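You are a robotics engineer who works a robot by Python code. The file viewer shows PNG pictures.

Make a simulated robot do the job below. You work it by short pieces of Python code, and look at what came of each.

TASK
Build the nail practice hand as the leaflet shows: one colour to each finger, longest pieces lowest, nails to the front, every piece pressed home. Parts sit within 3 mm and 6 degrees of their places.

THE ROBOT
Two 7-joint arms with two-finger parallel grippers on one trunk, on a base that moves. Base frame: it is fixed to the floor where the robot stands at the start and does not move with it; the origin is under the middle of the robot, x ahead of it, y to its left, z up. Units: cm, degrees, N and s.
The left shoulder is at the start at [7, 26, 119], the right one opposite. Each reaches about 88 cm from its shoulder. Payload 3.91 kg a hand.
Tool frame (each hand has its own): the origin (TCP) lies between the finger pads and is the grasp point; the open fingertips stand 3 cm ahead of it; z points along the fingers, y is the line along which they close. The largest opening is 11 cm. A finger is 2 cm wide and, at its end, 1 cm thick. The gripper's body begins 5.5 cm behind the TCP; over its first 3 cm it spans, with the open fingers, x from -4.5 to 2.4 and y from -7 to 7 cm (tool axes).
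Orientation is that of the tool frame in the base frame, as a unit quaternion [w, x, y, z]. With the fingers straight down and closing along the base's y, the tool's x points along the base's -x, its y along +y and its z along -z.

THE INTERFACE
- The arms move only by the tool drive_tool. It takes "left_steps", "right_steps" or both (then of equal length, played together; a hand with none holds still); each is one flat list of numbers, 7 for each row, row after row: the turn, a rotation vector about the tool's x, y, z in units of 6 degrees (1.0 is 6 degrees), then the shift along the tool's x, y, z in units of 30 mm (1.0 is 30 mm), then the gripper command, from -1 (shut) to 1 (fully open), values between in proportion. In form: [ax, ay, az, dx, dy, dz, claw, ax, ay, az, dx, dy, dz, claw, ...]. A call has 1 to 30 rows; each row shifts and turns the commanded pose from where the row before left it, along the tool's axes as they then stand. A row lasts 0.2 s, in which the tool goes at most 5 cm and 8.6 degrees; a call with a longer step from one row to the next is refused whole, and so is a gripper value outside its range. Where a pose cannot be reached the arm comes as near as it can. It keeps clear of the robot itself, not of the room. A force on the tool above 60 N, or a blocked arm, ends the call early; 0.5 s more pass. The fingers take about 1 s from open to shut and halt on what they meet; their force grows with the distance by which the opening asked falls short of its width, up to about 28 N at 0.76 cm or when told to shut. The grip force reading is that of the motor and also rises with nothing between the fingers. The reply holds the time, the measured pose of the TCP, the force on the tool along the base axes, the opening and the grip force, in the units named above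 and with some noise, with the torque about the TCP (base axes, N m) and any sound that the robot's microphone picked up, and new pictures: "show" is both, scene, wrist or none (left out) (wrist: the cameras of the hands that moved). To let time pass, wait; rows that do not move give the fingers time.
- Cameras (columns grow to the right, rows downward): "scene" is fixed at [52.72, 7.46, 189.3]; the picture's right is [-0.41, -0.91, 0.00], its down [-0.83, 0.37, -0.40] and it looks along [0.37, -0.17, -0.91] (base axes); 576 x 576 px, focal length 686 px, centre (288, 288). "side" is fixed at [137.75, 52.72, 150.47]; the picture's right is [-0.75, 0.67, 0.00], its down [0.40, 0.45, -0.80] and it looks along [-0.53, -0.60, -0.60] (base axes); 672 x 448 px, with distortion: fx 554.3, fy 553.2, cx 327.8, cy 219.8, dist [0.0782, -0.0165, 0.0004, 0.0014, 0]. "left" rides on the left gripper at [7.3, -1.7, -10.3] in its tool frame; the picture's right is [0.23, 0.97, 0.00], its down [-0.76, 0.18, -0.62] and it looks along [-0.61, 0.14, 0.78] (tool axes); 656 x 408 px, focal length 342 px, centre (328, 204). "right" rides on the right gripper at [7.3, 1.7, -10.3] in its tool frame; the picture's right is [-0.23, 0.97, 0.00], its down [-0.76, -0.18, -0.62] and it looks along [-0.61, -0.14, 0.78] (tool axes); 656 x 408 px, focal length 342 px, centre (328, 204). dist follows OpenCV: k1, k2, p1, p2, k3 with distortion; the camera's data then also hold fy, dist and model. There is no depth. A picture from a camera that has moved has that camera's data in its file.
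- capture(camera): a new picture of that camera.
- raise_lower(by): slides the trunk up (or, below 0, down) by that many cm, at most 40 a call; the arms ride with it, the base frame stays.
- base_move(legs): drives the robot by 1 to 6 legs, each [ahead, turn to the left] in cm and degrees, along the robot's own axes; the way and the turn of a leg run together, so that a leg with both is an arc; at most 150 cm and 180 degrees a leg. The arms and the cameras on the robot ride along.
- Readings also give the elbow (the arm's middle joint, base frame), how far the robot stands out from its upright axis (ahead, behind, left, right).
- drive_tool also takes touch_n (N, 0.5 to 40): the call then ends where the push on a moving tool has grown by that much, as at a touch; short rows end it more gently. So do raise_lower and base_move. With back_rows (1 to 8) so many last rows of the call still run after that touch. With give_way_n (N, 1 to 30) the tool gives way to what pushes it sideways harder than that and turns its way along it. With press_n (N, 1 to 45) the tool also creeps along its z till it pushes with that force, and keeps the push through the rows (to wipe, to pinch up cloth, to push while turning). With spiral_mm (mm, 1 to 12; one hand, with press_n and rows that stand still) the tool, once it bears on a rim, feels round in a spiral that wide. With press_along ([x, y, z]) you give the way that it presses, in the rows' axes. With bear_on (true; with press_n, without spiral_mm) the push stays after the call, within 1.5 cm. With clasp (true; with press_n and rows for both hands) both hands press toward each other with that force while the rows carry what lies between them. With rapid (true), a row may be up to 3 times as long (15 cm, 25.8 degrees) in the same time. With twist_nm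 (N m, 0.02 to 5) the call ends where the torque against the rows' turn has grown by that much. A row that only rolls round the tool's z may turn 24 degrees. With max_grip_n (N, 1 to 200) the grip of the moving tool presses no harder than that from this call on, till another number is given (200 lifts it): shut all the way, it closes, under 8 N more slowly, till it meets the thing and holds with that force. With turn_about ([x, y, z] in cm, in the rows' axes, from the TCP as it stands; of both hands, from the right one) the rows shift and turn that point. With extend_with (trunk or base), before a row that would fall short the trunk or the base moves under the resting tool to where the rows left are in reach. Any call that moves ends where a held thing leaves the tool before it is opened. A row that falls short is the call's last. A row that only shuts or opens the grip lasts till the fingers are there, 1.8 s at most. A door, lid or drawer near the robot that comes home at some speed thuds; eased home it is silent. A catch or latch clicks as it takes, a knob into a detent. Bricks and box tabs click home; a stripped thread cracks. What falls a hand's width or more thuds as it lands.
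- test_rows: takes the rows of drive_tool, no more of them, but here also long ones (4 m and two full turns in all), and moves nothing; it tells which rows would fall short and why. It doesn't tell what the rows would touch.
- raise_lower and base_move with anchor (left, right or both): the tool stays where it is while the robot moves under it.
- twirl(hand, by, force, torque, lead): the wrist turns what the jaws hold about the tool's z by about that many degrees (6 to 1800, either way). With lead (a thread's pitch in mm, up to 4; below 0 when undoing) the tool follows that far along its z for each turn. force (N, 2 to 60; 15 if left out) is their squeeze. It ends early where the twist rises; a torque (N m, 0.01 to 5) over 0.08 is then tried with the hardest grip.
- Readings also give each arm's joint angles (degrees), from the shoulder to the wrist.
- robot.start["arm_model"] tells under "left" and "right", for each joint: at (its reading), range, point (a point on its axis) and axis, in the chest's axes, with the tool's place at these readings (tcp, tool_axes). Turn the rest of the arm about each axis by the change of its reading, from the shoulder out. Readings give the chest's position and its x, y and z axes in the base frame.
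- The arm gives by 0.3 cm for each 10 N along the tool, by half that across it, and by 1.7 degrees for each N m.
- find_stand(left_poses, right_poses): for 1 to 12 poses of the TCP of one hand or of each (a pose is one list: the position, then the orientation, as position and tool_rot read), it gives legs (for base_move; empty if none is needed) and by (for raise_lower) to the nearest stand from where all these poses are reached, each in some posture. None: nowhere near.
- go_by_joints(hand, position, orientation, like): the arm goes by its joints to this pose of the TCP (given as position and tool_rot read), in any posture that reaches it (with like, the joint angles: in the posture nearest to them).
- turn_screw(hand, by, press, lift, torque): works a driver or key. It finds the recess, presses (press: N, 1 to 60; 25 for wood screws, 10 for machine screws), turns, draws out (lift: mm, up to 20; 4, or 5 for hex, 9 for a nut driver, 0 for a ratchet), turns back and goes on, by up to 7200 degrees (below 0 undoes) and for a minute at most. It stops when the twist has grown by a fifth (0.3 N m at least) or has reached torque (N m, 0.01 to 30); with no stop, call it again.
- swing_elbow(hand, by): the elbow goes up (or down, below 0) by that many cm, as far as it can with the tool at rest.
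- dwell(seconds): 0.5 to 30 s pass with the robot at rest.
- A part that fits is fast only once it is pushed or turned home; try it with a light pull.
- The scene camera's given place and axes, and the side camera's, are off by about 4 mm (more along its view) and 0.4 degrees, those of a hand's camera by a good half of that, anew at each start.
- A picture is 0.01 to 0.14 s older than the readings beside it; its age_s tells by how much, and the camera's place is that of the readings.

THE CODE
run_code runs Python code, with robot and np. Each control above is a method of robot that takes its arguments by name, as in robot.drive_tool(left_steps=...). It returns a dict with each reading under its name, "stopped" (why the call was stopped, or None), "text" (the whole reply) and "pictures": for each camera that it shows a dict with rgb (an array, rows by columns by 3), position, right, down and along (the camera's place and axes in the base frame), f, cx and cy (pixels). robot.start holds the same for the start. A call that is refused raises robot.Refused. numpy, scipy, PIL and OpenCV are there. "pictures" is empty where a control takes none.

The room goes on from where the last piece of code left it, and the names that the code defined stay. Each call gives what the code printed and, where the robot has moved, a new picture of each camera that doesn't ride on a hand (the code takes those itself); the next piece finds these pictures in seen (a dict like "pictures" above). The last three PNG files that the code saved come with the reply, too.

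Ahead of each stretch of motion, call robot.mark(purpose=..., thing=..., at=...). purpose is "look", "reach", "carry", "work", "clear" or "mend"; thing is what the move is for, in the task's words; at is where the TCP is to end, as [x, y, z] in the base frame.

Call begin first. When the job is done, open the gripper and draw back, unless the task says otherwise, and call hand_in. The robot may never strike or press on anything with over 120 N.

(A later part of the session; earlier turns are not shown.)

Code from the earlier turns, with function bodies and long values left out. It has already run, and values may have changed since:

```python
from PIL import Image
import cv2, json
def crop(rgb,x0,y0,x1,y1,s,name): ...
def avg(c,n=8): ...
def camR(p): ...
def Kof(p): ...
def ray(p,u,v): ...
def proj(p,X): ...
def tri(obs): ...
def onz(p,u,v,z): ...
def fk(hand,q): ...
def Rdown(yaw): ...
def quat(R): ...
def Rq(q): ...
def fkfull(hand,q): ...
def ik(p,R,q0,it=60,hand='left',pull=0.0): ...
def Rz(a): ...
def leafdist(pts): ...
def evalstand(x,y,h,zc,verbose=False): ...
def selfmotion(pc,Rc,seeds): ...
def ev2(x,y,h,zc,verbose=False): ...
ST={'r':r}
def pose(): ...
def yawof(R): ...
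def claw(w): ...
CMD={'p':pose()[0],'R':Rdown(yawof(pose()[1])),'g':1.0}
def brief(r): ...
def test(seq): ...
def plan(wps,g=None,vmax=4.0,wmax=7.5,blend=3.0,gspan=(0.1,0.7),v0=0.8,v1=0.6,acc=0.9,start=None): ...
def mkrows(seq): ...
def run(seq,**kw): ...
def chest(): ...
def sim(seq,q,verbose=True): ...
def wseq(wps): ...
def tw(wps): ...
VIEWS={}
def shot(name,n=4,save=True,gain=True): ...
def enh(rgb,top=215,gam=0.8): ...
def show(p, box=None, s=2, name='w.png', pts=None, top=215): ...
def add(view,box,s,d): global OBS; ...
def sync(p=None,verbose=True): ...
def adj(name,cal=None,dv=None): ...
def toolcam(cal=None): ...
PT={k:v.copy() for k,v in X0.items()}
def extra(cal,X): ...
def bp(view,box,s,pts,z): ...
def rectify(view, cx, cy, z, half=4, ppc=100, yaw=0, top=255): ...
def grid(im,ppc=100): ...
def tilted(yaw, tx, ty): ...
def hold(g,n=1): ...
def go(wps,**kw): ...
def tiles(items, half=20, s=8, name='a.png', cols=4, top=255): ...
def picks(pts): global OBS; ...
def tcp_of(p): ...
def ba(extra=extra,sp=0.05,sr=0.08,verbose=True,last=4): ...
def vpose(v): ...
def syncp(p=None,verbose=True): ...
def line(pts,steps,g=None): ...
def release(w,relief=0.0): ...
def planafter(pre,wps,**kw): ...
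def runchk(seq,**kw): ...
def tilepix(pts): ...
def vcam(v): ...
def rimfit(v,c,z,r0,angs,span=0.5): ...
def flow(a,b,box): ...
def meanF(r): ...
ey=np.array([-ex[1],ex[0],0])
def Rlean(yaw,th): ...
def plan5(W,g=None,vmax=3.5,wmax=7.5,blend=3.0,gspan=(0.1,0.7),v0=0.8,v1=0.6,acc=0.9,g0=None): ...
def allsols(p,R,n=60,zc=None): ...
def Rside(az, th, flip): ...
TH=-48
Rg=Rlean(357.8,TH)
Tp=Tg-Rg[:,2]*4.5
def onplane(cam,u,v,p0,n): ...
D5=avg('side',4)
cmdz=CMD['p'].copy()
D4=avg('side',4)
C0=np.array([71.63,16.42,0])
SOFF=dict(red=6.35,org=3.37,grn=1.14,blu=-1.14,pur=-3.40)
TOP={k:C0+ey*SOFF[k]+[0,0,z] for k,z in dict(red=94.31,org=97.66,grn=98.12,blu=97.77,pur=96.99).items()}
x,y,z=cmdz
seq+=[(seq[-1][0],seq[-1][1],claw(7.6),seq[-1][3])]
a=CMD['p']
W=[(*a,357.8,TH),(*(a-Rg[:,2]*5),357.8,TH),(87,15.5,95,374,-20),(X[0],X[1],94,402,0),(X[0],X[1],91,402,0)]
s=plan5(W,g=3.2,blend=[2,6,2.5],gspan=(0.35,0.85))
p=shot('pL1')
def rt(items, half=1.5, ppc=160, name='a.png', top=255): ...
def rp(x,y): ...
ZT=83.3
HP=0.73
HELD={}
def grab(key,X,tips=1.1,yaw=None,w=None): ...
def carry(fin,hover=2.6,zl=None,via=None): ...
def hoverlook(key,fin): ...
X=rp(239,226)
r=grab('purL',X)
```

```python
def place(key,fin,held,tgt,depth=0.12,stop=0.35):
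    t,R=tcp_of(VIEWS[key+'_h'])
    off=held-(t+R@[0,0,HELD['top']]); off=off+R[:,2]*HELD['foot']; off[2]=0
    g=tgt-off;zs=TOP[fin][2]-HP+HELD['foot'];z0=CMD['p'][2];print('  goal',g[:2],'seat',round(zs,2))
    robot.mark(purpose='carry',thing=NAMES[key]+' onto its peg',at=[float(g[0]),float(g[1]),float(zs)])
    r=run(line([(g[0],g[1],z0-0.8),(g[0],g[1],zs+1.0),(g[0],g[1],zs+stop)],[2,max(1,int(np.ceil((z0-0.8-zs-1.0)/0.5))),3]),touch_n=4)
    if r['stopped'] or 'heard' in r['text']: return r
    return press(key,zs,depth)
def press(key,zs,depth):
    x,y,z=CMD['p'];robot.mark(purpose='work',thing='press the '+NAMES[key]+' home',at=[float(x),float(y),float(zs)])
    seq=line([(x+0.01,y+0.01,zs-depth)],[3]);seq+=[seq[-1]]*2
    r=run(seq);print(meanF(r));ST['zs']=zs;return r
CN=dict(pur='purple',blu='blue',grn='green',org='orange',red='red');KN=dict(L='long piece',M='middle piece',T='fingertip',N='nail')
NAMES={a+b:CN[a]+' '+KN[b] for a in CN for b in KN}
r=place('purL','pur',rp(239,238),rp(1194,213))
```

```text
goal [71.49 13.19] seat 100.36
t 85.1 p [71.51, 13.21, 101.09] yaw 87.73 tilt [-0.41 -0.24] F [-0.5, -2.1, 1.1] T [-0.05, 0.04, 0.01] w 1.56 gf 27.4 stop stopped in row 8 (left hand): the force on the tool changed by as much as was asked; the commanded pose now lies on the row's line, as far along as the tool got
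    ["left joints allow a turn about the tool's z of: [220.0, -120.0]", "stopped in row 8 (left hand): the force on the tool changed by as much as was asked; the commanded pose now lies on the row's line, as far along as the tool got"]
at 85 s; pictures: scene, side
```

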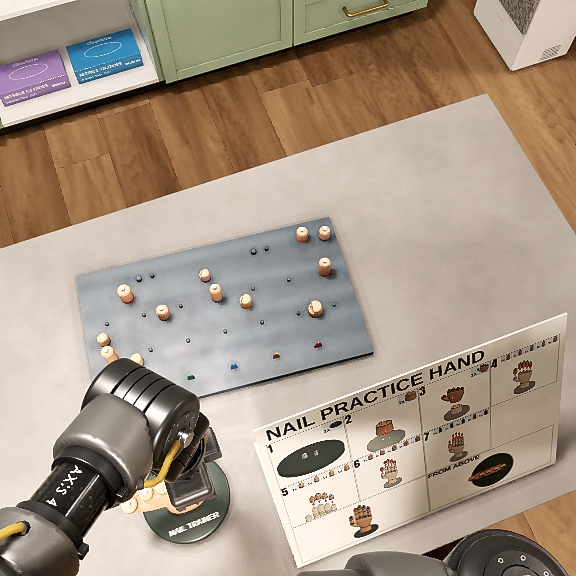

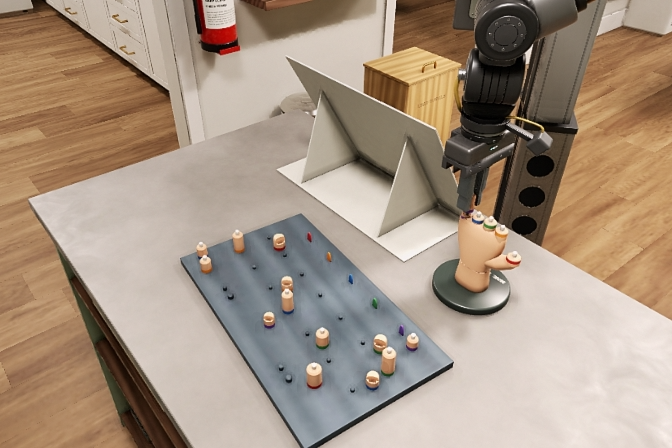

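```python
p=shot('purL_c',save=False);t,R=tcp_of(p);print(t)
rt([('purL_h',TOP['blu'],'h blu'),('purL_h',TOP['grn'],'h grn'),('purL_c',TOP['blu'],'c blu'),('purL_c',TOP['grn'],'c grn'),('purL_c',t+R@[0,0,HELD['foot']],'c foot')],half=1.0,ppc=150)
show(p,(260,200,400,380),5,'w.png')
```

```text
[ 71.57  13.17 101.23]
at 85 s; pictures: a.png, w.png
```

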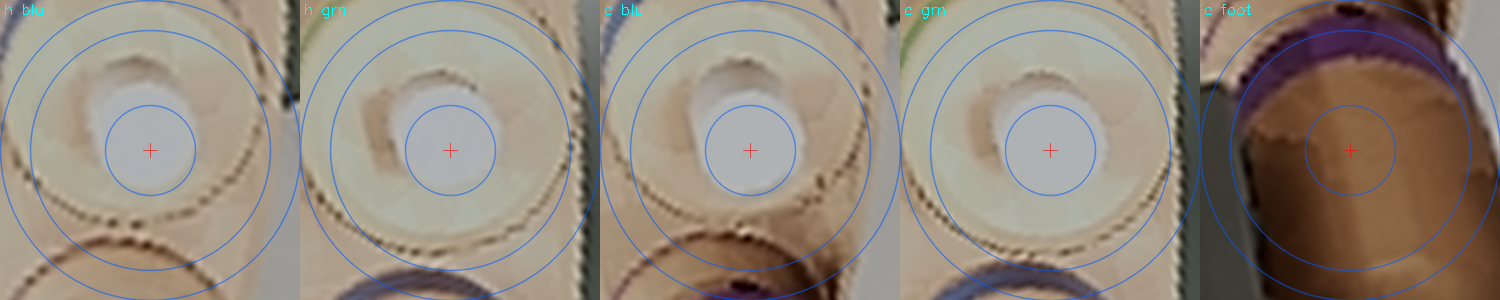

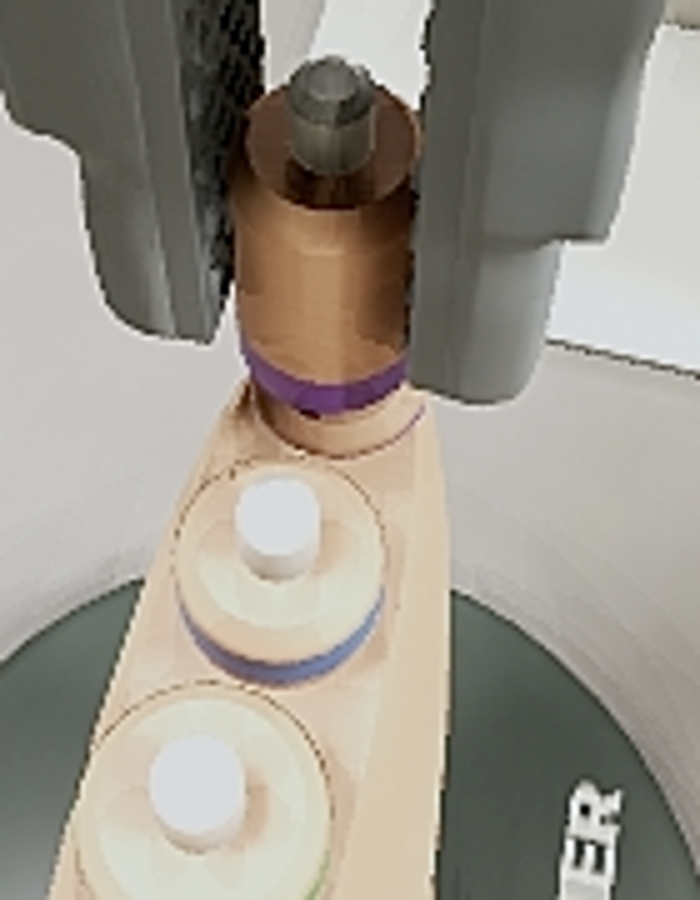

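```python
CMD['p']=np.array([71.49,13.19,101.17]);zs=100.45
seq=line([(71.47,13.09,101.17),(71.47,13.08,zs+0.3)],[1,3]);seq+=[seq[-1]]*2
r=run(seq,touch_n=3.5);print(meanF(r))
```

```text
t 86.5 p [71.52, 13.1, 100.69] yaw 87.89 tilt [-0.24  0.09] F [0.1, -0.5, -0.1] T [-0.02, 0.07, -0.03] w 1.56 gf 28.3 stop None
    ["left joints allow a turn about the tool's z of: [220.0, -120.0]"]
['left_mean force: [-0.3, -0.17, -0.44]']
at 87 s; pictures: scene, side
```

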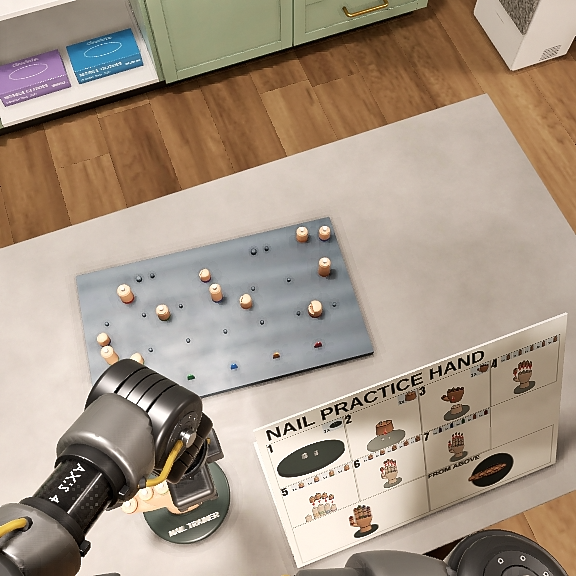

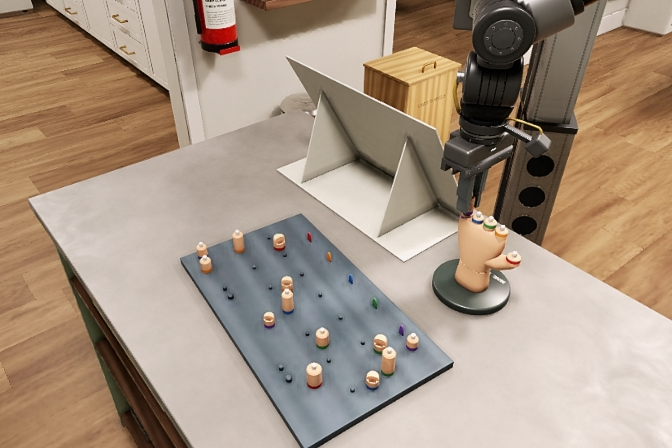

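```python
r=press('purL',zs,0.1)
p=shot('purL_s',save=False);print(tcp_of(p)[0])
```

```text
t 87.6 p [71.48, 13.13, 100.47] yaw 87.89 tilt [-0.08  0.08] F [-0.5, -0.2, 5.4] T [-0.02, 0.06, 0.01] w 1.56 gf 27.8 stop None
    ["left joints allow a turn about the tool's z of: [220.0, -120.0]", 'heard: snap']
['left_mean force: [-0.37, 0.28, 5.55]', 'heard: snap']
[ 71.41  13.09 100.52]
at 88 s; pictures: scene, side
```

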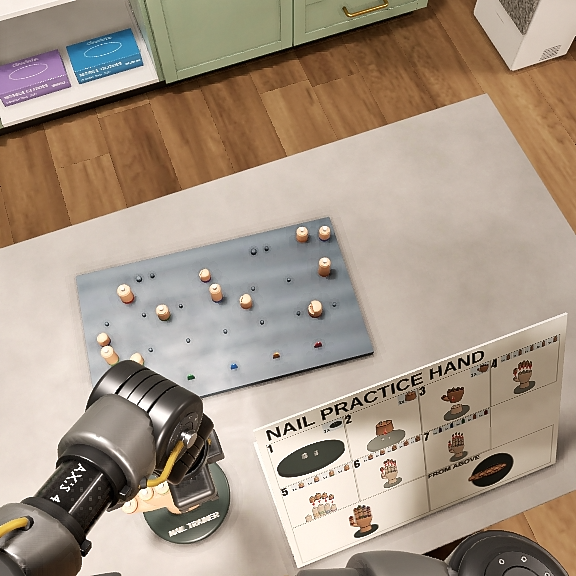

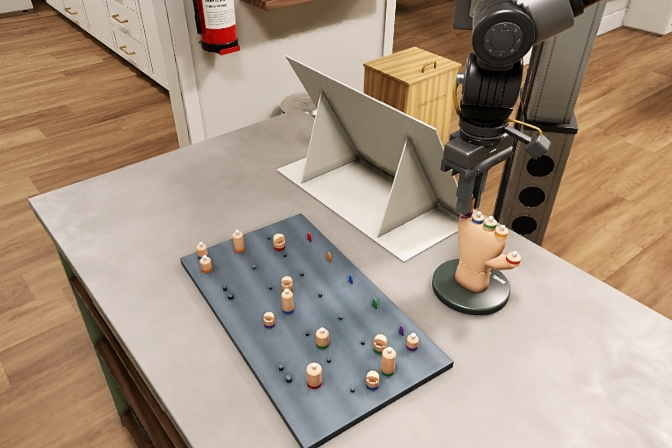

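```python
def done(key,fin):
    # book-keeping after a snap
    t,R=tcp_of(VIEWS[key+'_s']);zs=t[2]
    ax=t+R@[HELD.get('dx',0),0,HELD['top']]
    SEAT[key]=dict(t=t,R=R,**HELD)
    TOP[fin]=np.array([TOP[fin][0],TOP[fin][1],zs-HELD['top']]);print('  new top',fin,TOP[fin],'seen axis',ax)
SEAT={}
def leave(key,nxt,X,yaw,w,zh,clear,via=None,relief=0.12,wopen=None,fin=None):
    x,y,z=CMD['p']
    robot.mark(purpose='clear',thing=NAMES[key],at=[float(x),float(y),float(clear+3)])
    r=run([(CMD['p']+[0,0,relief],CMD['R'].copy(),claw(wopen or HELD['w']+1.2),CMD['yaw'])]+[(CMD['p']+[0,0,relief],CMD['R'].copy(),claw(wopen or HELD['w']+1.2),CMD['yaw'])]*2)
    if 'heard' in r['text']: print('SOUND on release');return None
    robot.mark(purpose='reach',thing=NAMES[nxt],at=[float(X[0]),float(X[1]),87.4])
    y0=CMD['yaw'];zc=clear+3
    via=via or (83,max(y,12.5),zc,y0+0.15*(yaw-y0))
    r=go([(x,y,zc+1.0,y0),via,(X[0],X[1],max(zh+3,94),yaw),(X[0],X[1],zh,yaw)],blend=[2.0,7,3],g=w,gspan=(0.3,0.8),wmax=8)
    if r is None: return None
    p=shot(nxt+'_a',save=False);syncp(p);return r
def picklook(key):
    v=key+'_a';X=PT[key]
    rt([(v,X,'peg top'),(v,np.r_[X[:2],ZT],'foot')]);show(VIEWS[v],(128,110,528,408),2,'w.png')
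done('purL','pur')
r=leave('purL','bluL',PT['bluL'],447.8,3.4,91.8,clear=100.9)
if r: picklook('bluL')
SC1=avg('scene',6);SD1=avg('side',6)
rt0=ST['rt']
rt([('purL_s',TOP[k],k) for k in ['blu','grn','org']],half=0.8,ppc=250,name='b.png');rt1=ST['rt'];ST['rt']=rt0
```

```text
new top pur [ 71.5   13.02 100.16] seen axis [ 71.41  13.09 100.16]
t 88.4 p [71.48, 13.13, 100.46] yaw 87.89 tilt [-0.24  0.09] F [-0.3, 0.2, 0.2] T [0.0, 0.0, -0.01] w 2.76 gf 0.0 stop None
    ["left joints allow a turn about the tool's z of: [220.0, -120.0]"]
t 91.9 p [99.53, 0.62, 91.76] yaw 87.73 tilt [-0.33 -0.16] F [-0.3, 1.0, -0.1] T [-0.03, 0.0, 0.01] w 3.42 gf 0.1 stop None
    ["left joints allow a turn about the tool's z of: [210.0, -140.0]"]
  q [53.6, 82.3, -76.0, 63.9, -68.2, 5.7, 34.6] chest 130.92 elbow [79.63, 9.83, 126.89]
  est [99.59  0.58 91.81] yaw 87.56 tilt [-0.32 -0.1 ]
at 92 s; pictures: scene, side, a.png, w.png, b.png
```

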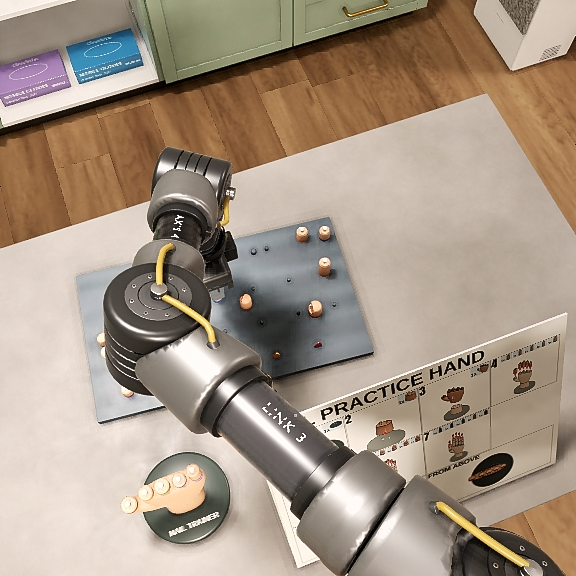

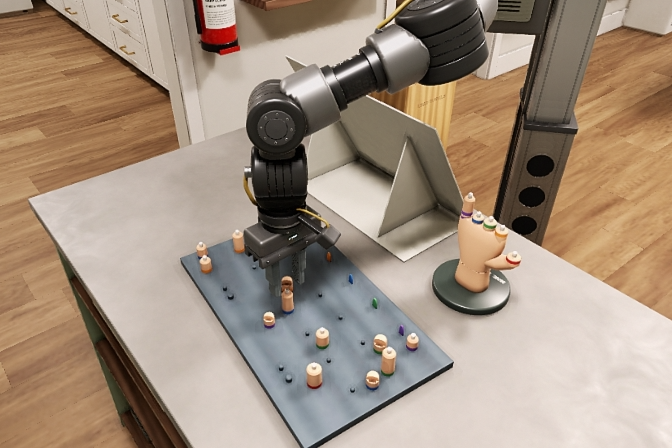

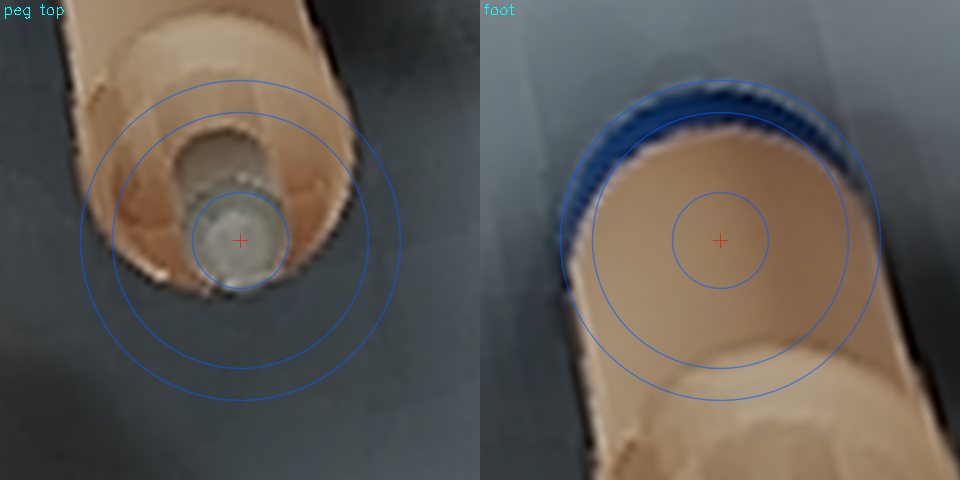

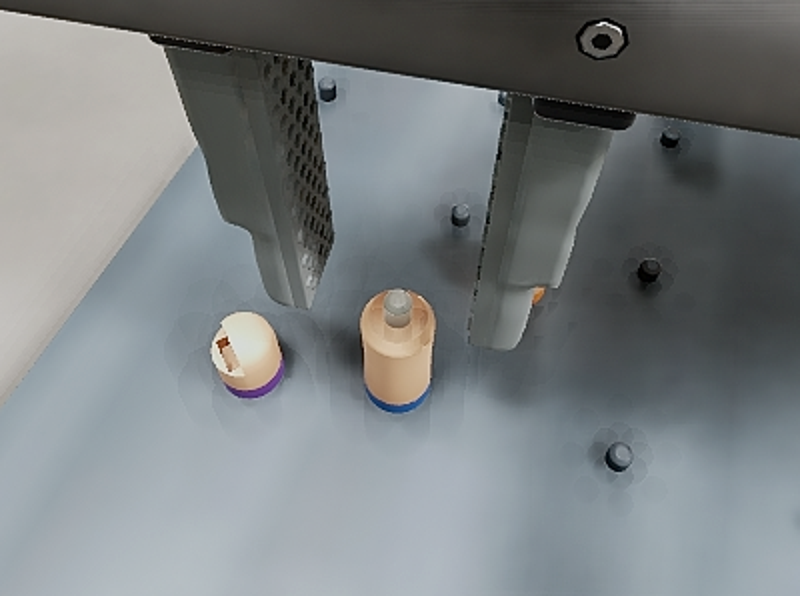

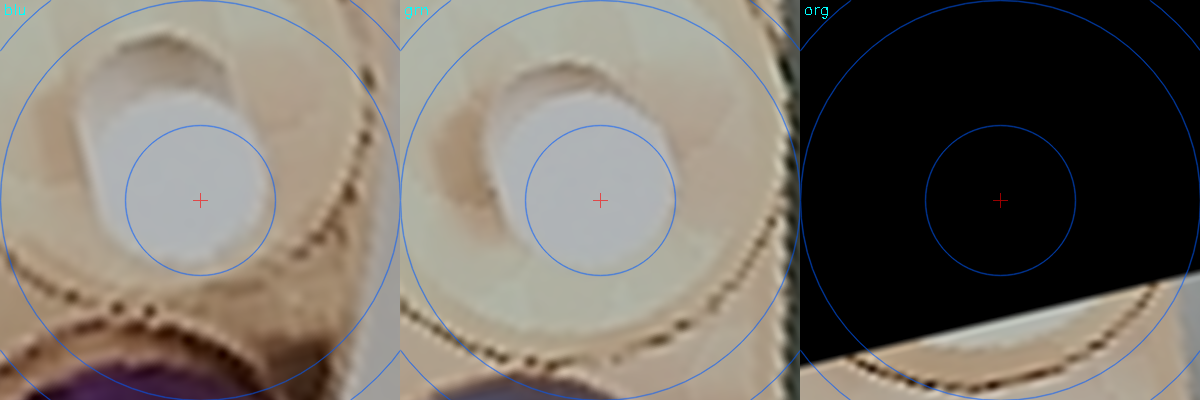

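```python
for k in TOP: TOP[k]=TOP[k]+[-0.03,0.07,0.0 if k=='pur' else 0.05]
def fetch(key,X,tips,w=None,yaw=None,**kw):
    robot.mark(purpose='reach',thing=NAMES[key],at=[float(X[0]),float(X[1]),ZT+3+tips])
    r=grab(key,X,tips=tips,w=w,yaw=yaw)
    if not r or r['left_gripper_width']<1.0: print('no grip');return None
    fin=key[:3];T=TOP[fin]
    robot.mark(purpose='carry',thing=NAMES[key]+' onto its finger',at=[float(T[0]),float(T[1]),float(T[2]-HP+HELD['foot'])])
    r=carry(fin,**kw)
    if r: hoverlook(key,fin)
    return r
r=fetch('bluL',rp(236,238),1.4,w=3.0)
```

```text
t 93.6 p [99.55, 0.37, 87.69] yaw 87.65 tilt [-0.08  0.24] F [0.1, -0.4, 0.9] T [-0.03, 0.0, 0.04] w 1.72 gf 27.8 stop None
    ["left joints allow a turn about the tool's z of: [210.0, -140.0]"]
  q [56.0, 79.4, -87.0, 61.5, -60.3, 8.6, 36.8] chest 130.69 elbow [80.31, 8.2, 125.29]
  held {'key': 'bluL', 'foot': np.float64(4.388744644992059), 'top': np.float64(-0.2549067148409563), 'w': 1.72}
t 97.1 p [71.45, 15.31, 104.86] yaw 87.65 tilt [-0.08  0.24] F [-0.6, 0.1, 0.2] T [-0.01, 0.03, -0.02] w 1.72 gf 28.1 stop None
    ["left joints allow a turn about the tool's z of: [220.0, -120.0]"]
  q [65.1, 136.5, -90.1, 132.0, -65.3, 1.7, 48.4] chest 130.56 elbow [55.35, 29.26, 140.92]
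  est [ 71.53  15.29 104.89] yaw 87.54 tilt [-0.07  0.2 ]
at 97 s; pictures: scene, side, a.png, w.png
```

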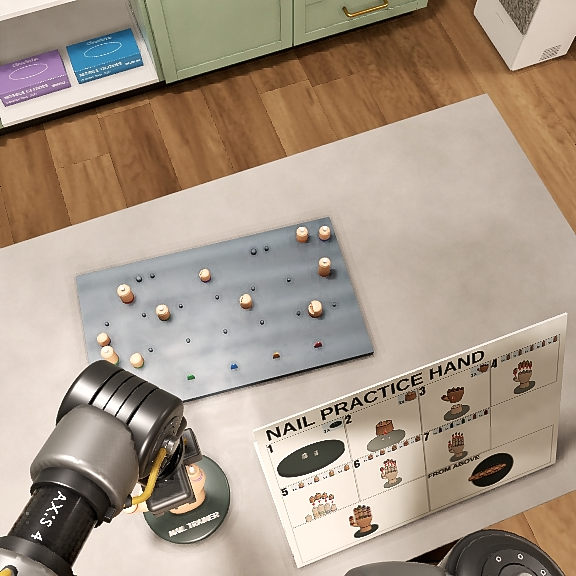

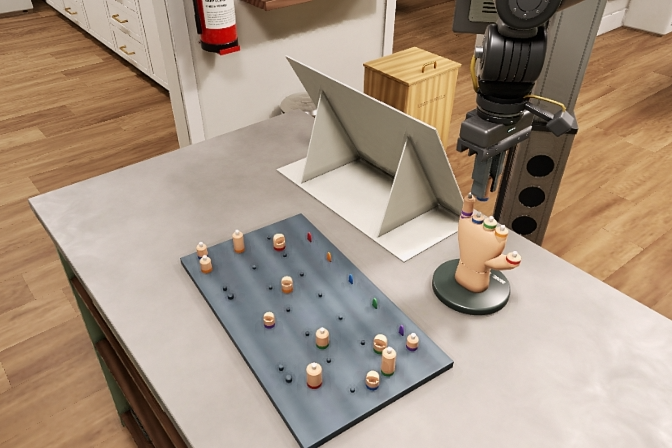

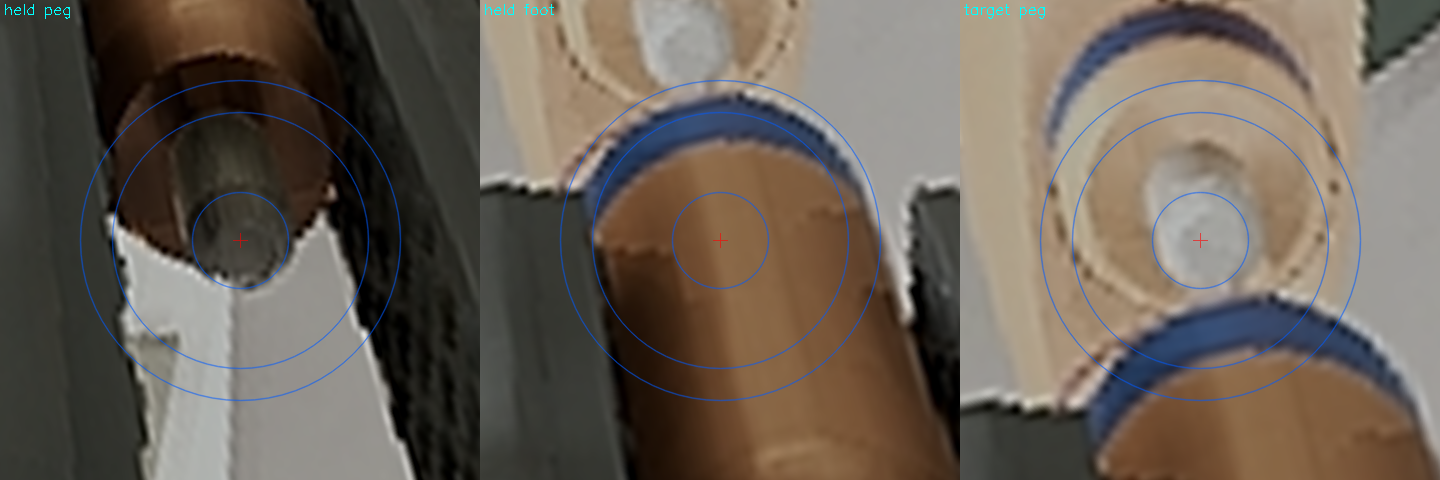

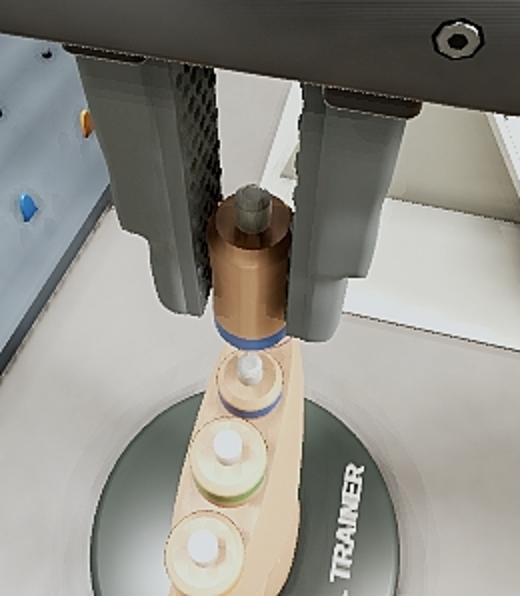

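```python
HP=0.68
def press(key,zs,depth):
    x,y,z=CMD['p'];robot.mark(purpose='work',thing='press the '+NAMES[key]+' home',at=[float(x),float(y),float(zs)])
    seq=line([(x+0.01,y+0.01,zs-depth)],[3]);seq+=[seq[-1]]*2
    r=run(seq);print(meanF(r));ST['zs']=zs
    for i in range(3):
        if 'heard' in r['text'] or r['left_mean force'][2]>6: break
        seq=line([CMD['p']-[0,0,0.13]],[1]);seq+=[seq[-1]]*2
        r=run(seq);print(meanF(r))
    return r
def brief(r):
    R=Rq(r['left_tool_rot']);tilt=np.degrees([R[0,2],R[1,2]])
    ex=[l for l in r['text'].split('\n') if not l.startswith(('clock','left_','right_','trunk','robot x','stands','chest','left joints','stopped'))]
    print('t',r['clock'],r['left_position'],'yaw %.1f'%yawof(R),'tilt',tilt,'F',r['left_ft_force'],'w',r['left_gripper_width'],'STOP '+r['stopped'][:60] if r['stopped'] else '',ex or '')
def snapped(r): return r is not None and 'heard: snap\n' in r['text']+'\n'
def finish(key,r):
    if not snapped(r): print('NOT DONE');return False
    shot(key+'_s',save=False);done(key,key[:3]);return True
r=place('bluL','blu',rp(239,236),rp(1207,240))
if finish('bluL',r):
    r=leave('bluL','grnL',PT['grnL'],420,3.4,92.1,clear=102.5,relief=r['left_mean force'][2]*0.025)
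    if r: picklook('grnL')
```

```text
goal [71.61 15.31] seat 101.53
t 99.4 [71.51, 15.23, 101.77] yaw 87.6 tilt [-0.08  0.24] F [-0.2, -0.3, -0.1] w 1.72  
t 100.5 [71.66, 15.29, 101.29] yaw 87.6 tilt [-0.07  0.41] F [-0.5, 1.1, 4.5] w 1.72  ['heard: snap']
['left_mean force: [-0.54, 0.19, 3.05]', 'heard: snap']
  new top blu [ 71.56  15.35 101.68] seen axis [ 71.62  15.25 101.68]
t 101.9 [71.7, 15.3, 101.26] yaw 87.6 tilt [-0.08  0.24] F [-0.4, -0.1, 1.2] w 2.92  
t 104.9 [96.32, 19.68, 91.85] yaw 60.2 tilt [-0.11  0.2 ] F [0.0, -0.8, -1.2] w 3.33  
  q [51.1, 97.3, -99.1, 63.2, -47.3, 23.7, -0.2] chest 130.48 elbow [75.21, 17.23, 131.16]
  est [96.33 19.69 91.98] yaw 60.08 tilt [-0.21  0.21]
at 105 s; pictures: scene, side, a.png, w.png
```

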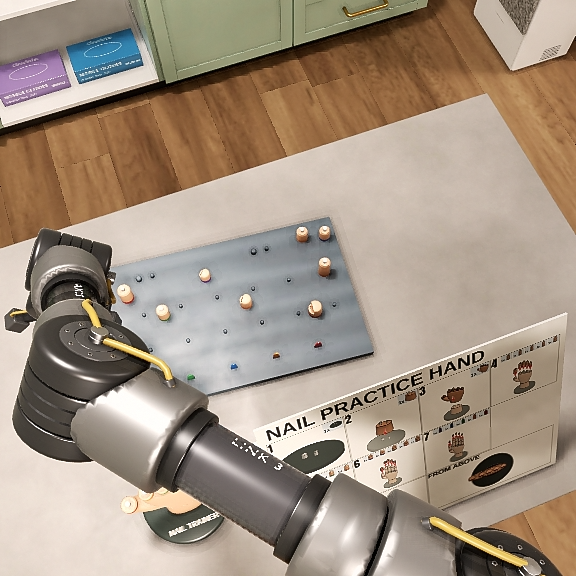

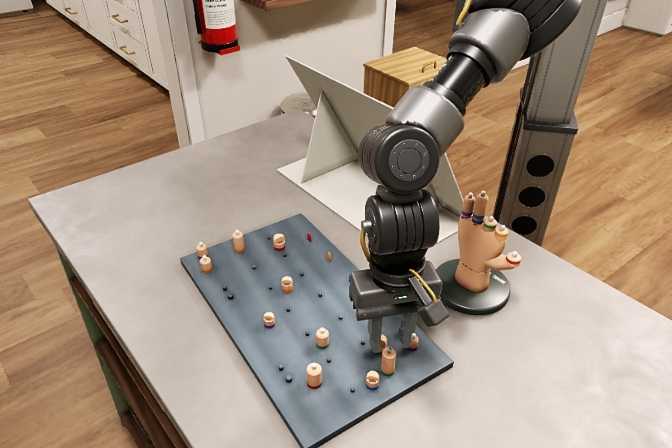

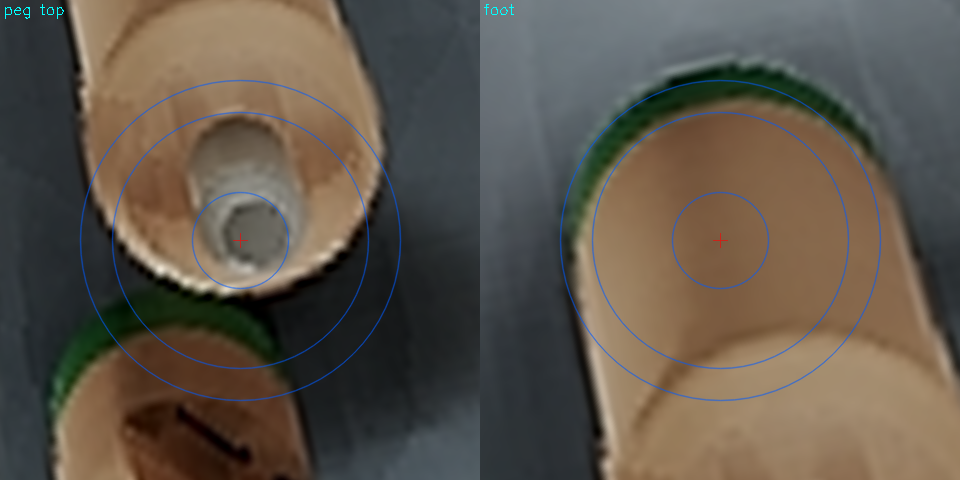

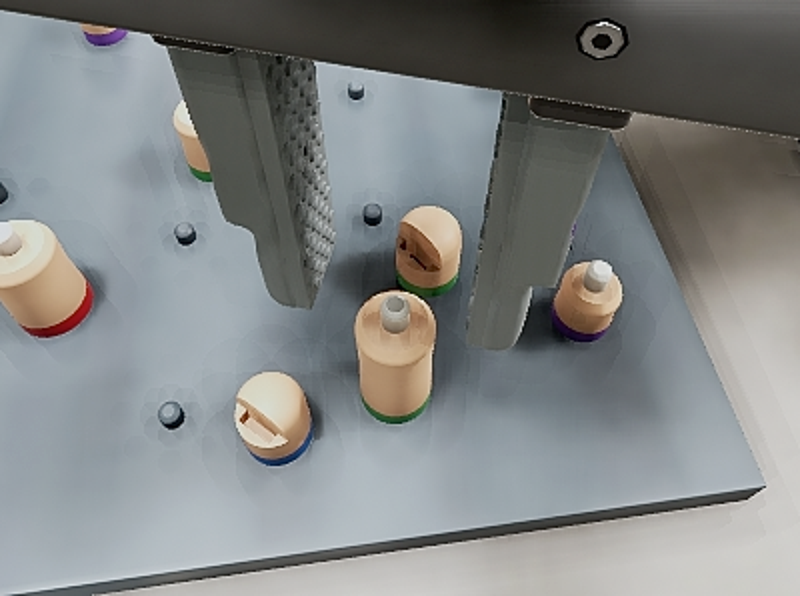

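```python
r=fetch('grnL',rp(251,222),1.6,w=3.0,yaw=405)
```

```text
t 106.8 [96.31, 19.86, 87.93] yaw 45.2 tilt [-0.24  0.27] F [0.9, 0.4, 0.9] w 1.84  
  q [45.8, 92.7, -104.4, 60.0, -36.1, 27.1, -9.0] chest 130.48 elbow [76.8, 15.57, 129.26]
  held {'key': 'grnL', 'foot': np.float64(4.621596950002029), 'top': np.float64(-0.2979934385669054), 'w': 1.84}
t 109.9 [71.64, 17.59, 105.28] yaw 87.9 tilt [-0.41 -0.07] F [0.2, 0.3, -0.3] w 1.85  
  q [66.6, 138.9, -90.6, 128.2, -66.7, 4.3, 42.8] chest 130.74 elbow [53.51, 29.84, 141.31]
  est [ 71.62  17.54 105.37] yaw 87.91 tilt [-0.41 -0.08]
at 110 s; pictures: scene, side, a.png, w.png
```

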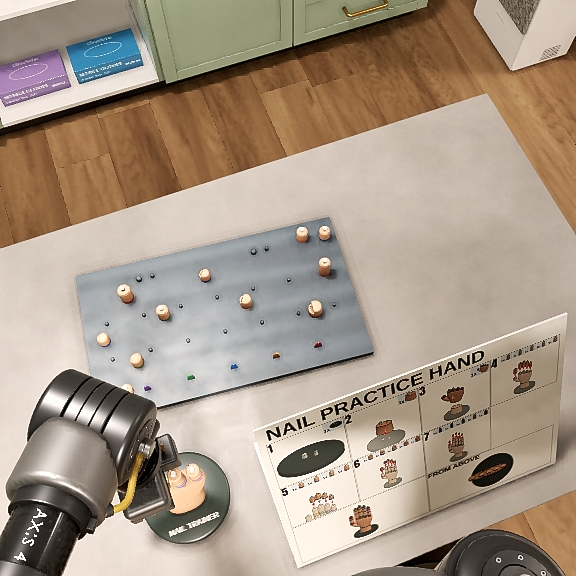

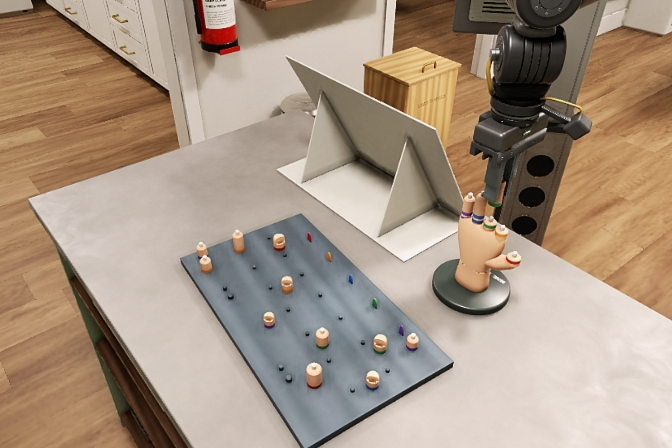

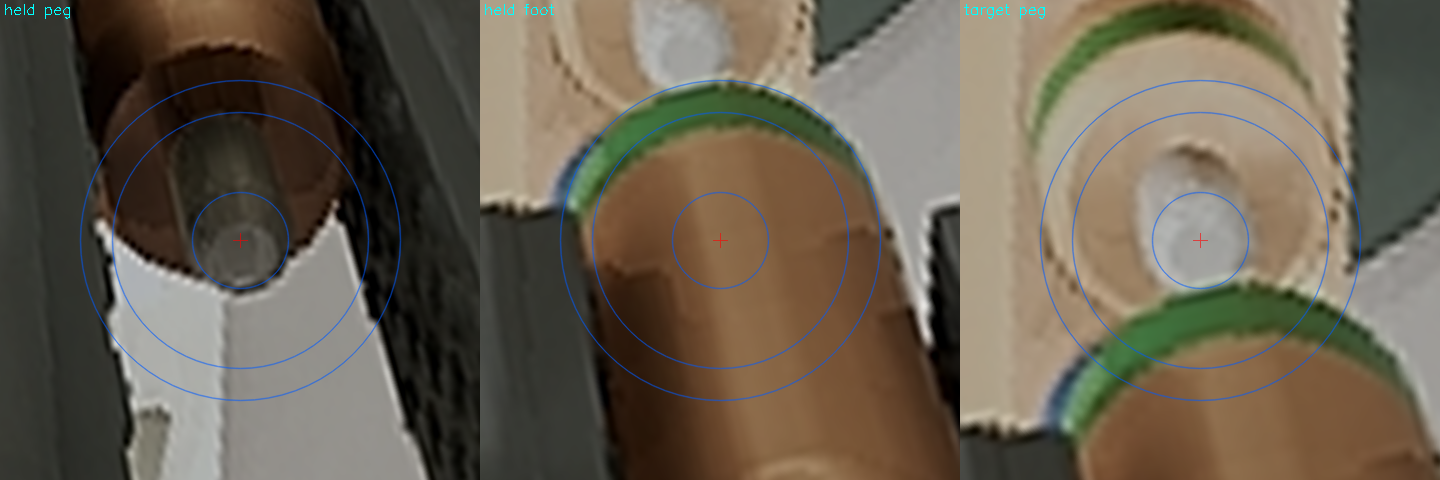

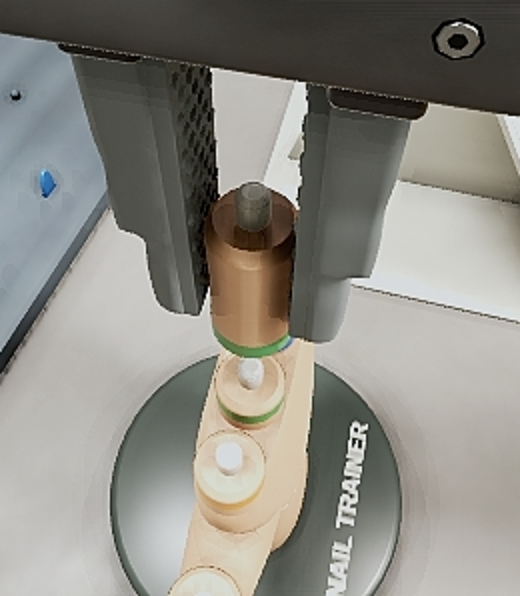

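```python
r=place('grnL','grn',rp(236,240),rp(1198,243))
if finish('grnL',r):
    r=leave('grnL','orgL',PT['orgL'],441,3.4,91.7,clear=103.0,relief=r['left_mean force'][2]*0.025,via=(86,13,105,446))
    if r: picklook('orgL')
```

```text
goal [71.69 17.62] seat 102.11
t 111.9 [71.58, 17.6, 102.46] yaw 87.9 tilt [-0.41 -0.24] F [-0.8, -0.7, -0.5] w 1.85  
t 113.0 [71.63, 17.66, 102.05] yaw 87.9 tilt [-0.41 -0.07] F [0.0, 0.0, 4.2] w 1.85  ['heard: snap, pop']
['left_mean force: [-0.27, 0.28, 3.13]', 'heard: snap, pop']
NOT DONE
at 113 s; pictures: scene, side
```

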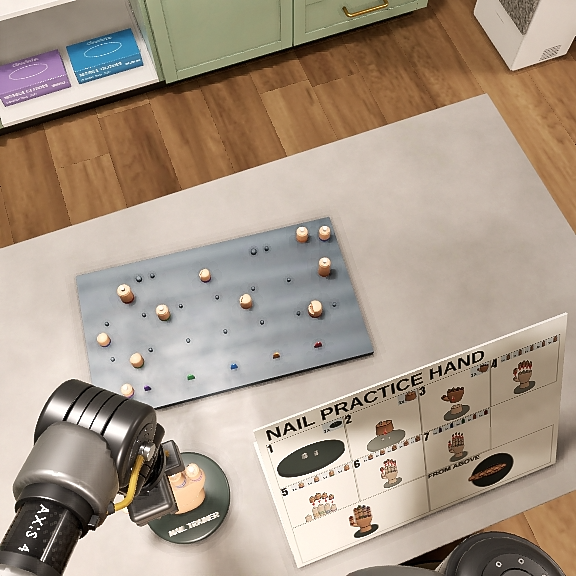

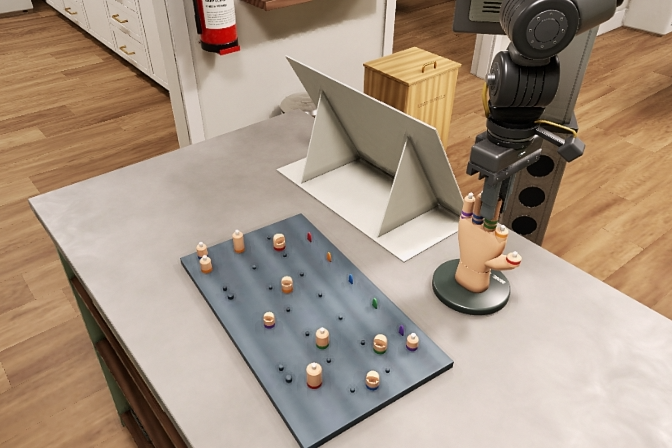

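```python
shot('grnL_s',save=False);D5=avg('side',6);z0=CMD['p'].copy()
robot.mark(purpose='mend',thing='find the joint that popped',at=[float(v) for v in z0+[0,0,0.35]])
seq=line([z0+[0,0,0.1+0.22]],[3]);seq+=[seq[-1]]*3
r=run(seq);print(meanF(r))
D4=avg('side',6)
for n,b in dict(thumb=(500,248,526,270),purple=(458,196,474,222),wrist=(452,274,486,296),base=(430,296,515,318)).items(): print(n,flow(D5['rgb'],D4['rgb'],b))
im=np.hstack([D5['rgb'][190:320,440:530],D4['rgb'][190:320,440:530]]);crop(im,0,0,180,130,6,'a.png')
```

```text
t 114.3 [71.76, 17.61, 102.27] yaw 88.1 tilt [-0.41 -0.24] F [0.1, -0.2, -2.3] w 1.85  
['left_mean force: [-0.06, 0.09, -2.7]']
thumb (array([-0.05, -0.25], dtype=float32), 0.973)
purple (array([-0.14, -0.19], dtype=float32), 0.974)
wrist (array([ 0.  , -0.03], dtype=float32), 0.998)
base (array([0., 0.], dtype=float32), 1.0)
at 114 s; pictures: scene, side, a.png
```

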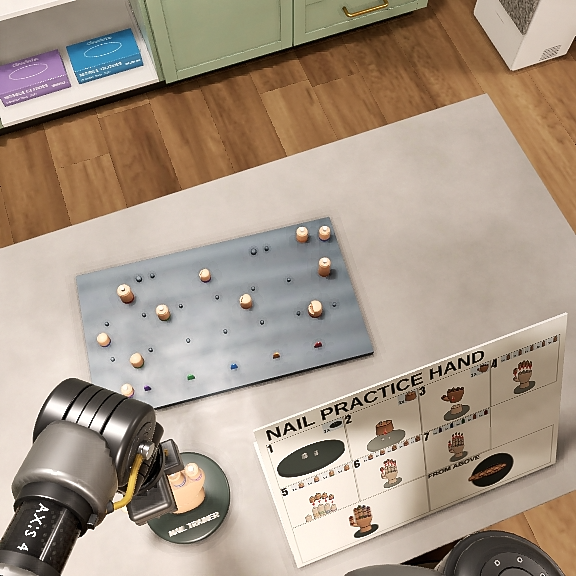

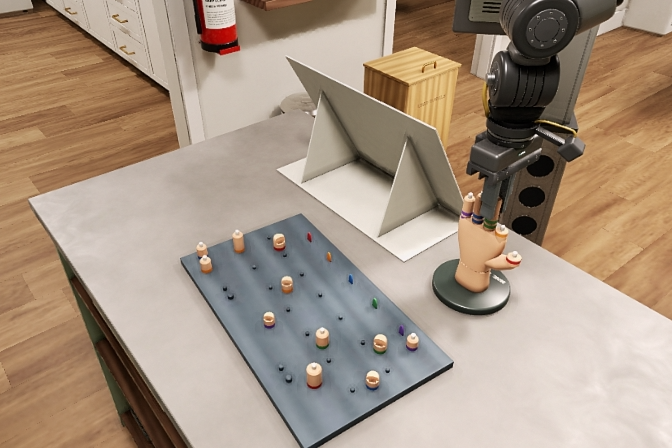

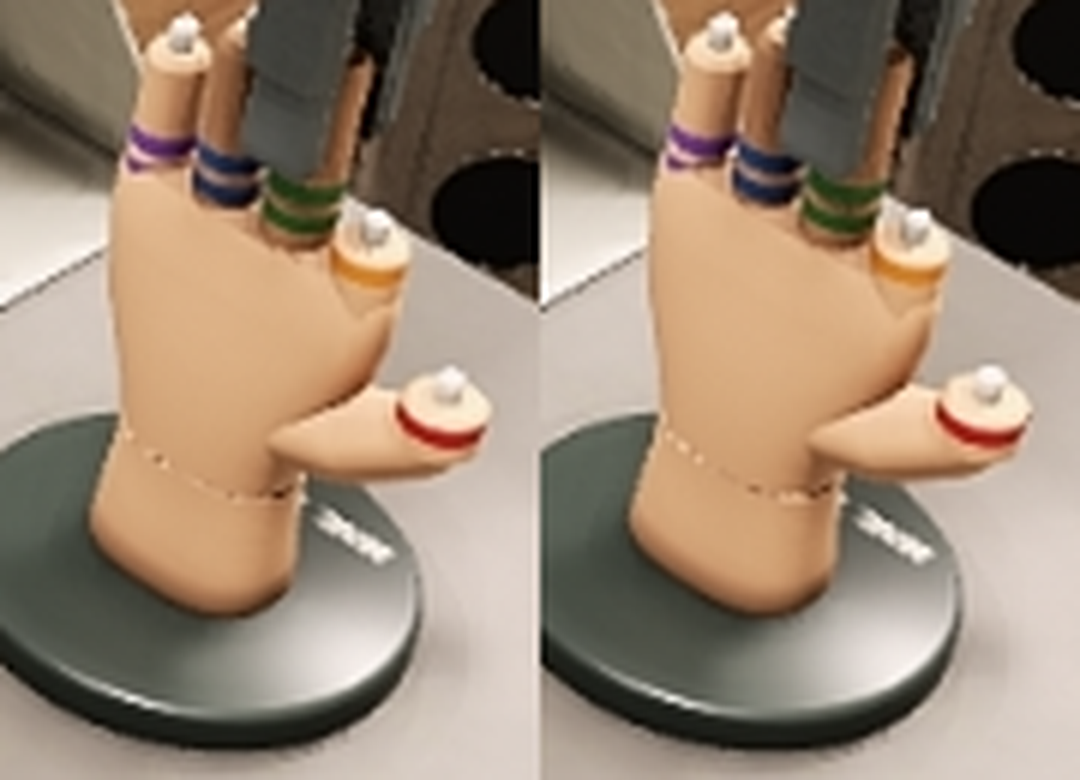

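```python
seq=line([CMD['p']+[0,0,0.25]],[2]);seq+=[seq[-1]]*4
r=run(seq);print(meanF(r))
D4=avg('side',6)
for n,b in dict(thumb=(500,248,526,270),purple=(458,196,474,222),wrist=(452,274,486,296),base=(430,296,515,318)).items(): print(n,flow(D5['rgb'],D4['rgb'],b))
im=np.hstack([D5['rgb'][245:305,445:505],D4['rgb'][245:305,445:505]]);crop(im,0,0,120,60,10,'a.png')
```

```text
t 115.6 [71.59, 17.81, 102.7] yaw 88.1 tilt [-0.41 -0.24] F [-0.9, -0.4, -2.5] w 1.85  
['left_mean force: [-0.14, 0.04, -2.71]']
thumb (array([ 0.55, -1.81], dtype=float32), 0.991)
purple (array([ 0.38, -1.77], dtype=float32), 0.939)
wrist (array([ 0.88, -0.66], dtype=float32), 0.994)
base (array([-0.01,  0.  ], dtype=float32), 1.0)
at 116 s; pictures: scene, side, a.png
```

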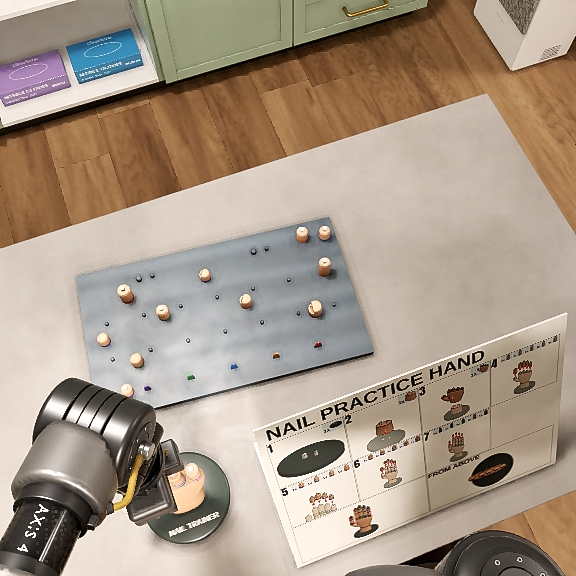

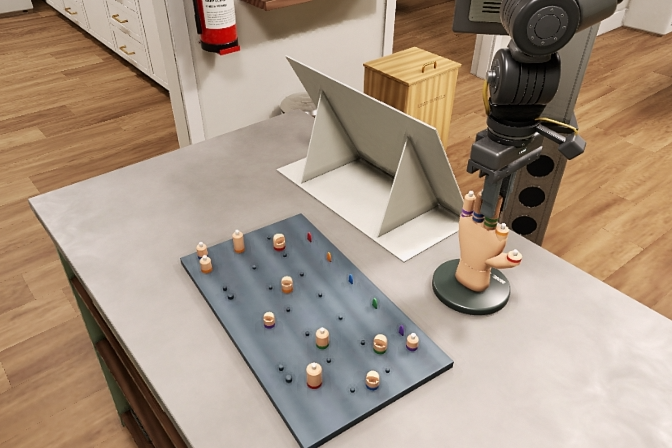

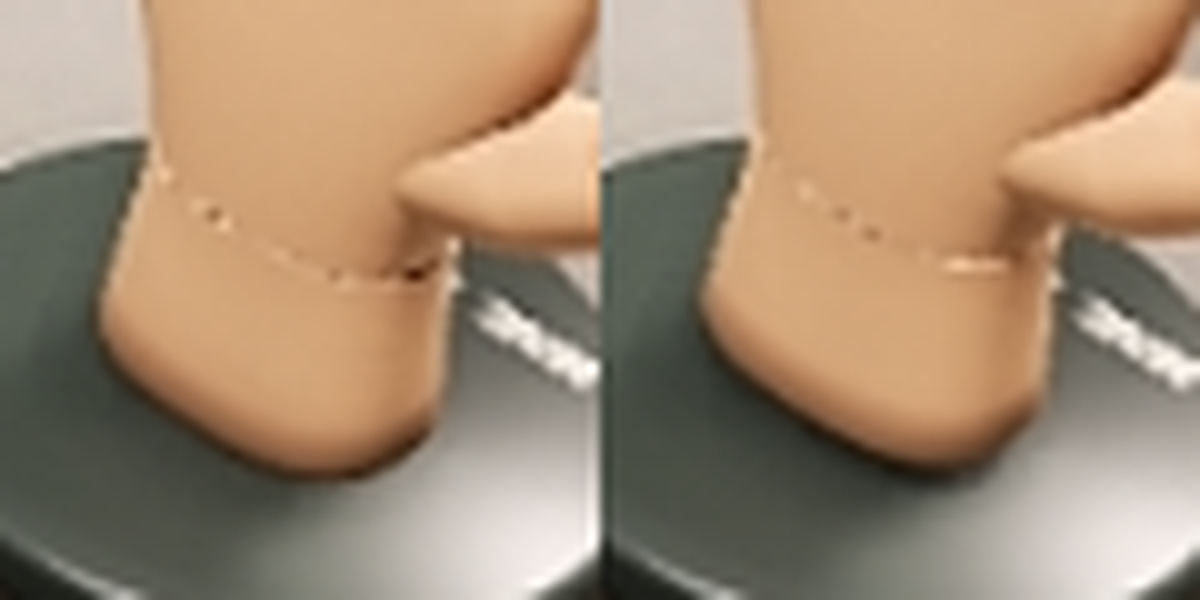

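```python
done('grnL','grn')
seq=line([z0+[0,0,0.08]],[3]);seq+=[seq[-1]]
r=run(seq)
r=leave('grnL','orgL',PT['orgL'],441,3.4,91.7,clear=103.0,relief=0.0,via=(86,13,105,446))
if r: picklook('orgL')
D4=avg('side',6)
for n,b in dict(thumb=(500,248,526,270),purple=(458,196,474,222)).items(): print(n,flow(SD1['rgb'],D4['rgb'],b))
```

```text
new top grn [ 71.64  17.63 102.42] seen axis [ 71.65  17.71 102.42]
t 116.7 [71.61, 17.54, 102.08] yaw 87.9 tilt [-0.24  0.09] F [-0.1, -0.8, -0.3] w 1.85  
t 117.7 [71.64, 17.55, 102.07] yaw 87.9 tilt [-0.24  0.09] F [1.0, -0.2, 0.2] w 3.05  
t 122.1 [96.54, -17.8, 91.8] yaw 80.9 tilt [0.25 0.06] F [0.4, 0.7, -0.8] w 3.35  
  q [71.1, 66.9, -86.8, 70.4, -74.0, -2.4, 49.0] chest 130.52 elbow [82.43, -0.35, 125.1]
  est [ 96.66 -17.82  91.82] yaw 80.88 tilt [0.15 0.1 ]
thumb (array([0.19, 0.3 ], dtype=float32), 0.941)
purple (array([-0.21,  0.15], dtype=float32), 0.908)
at 122 s; pictures: scene, side, a.png, w.png
```

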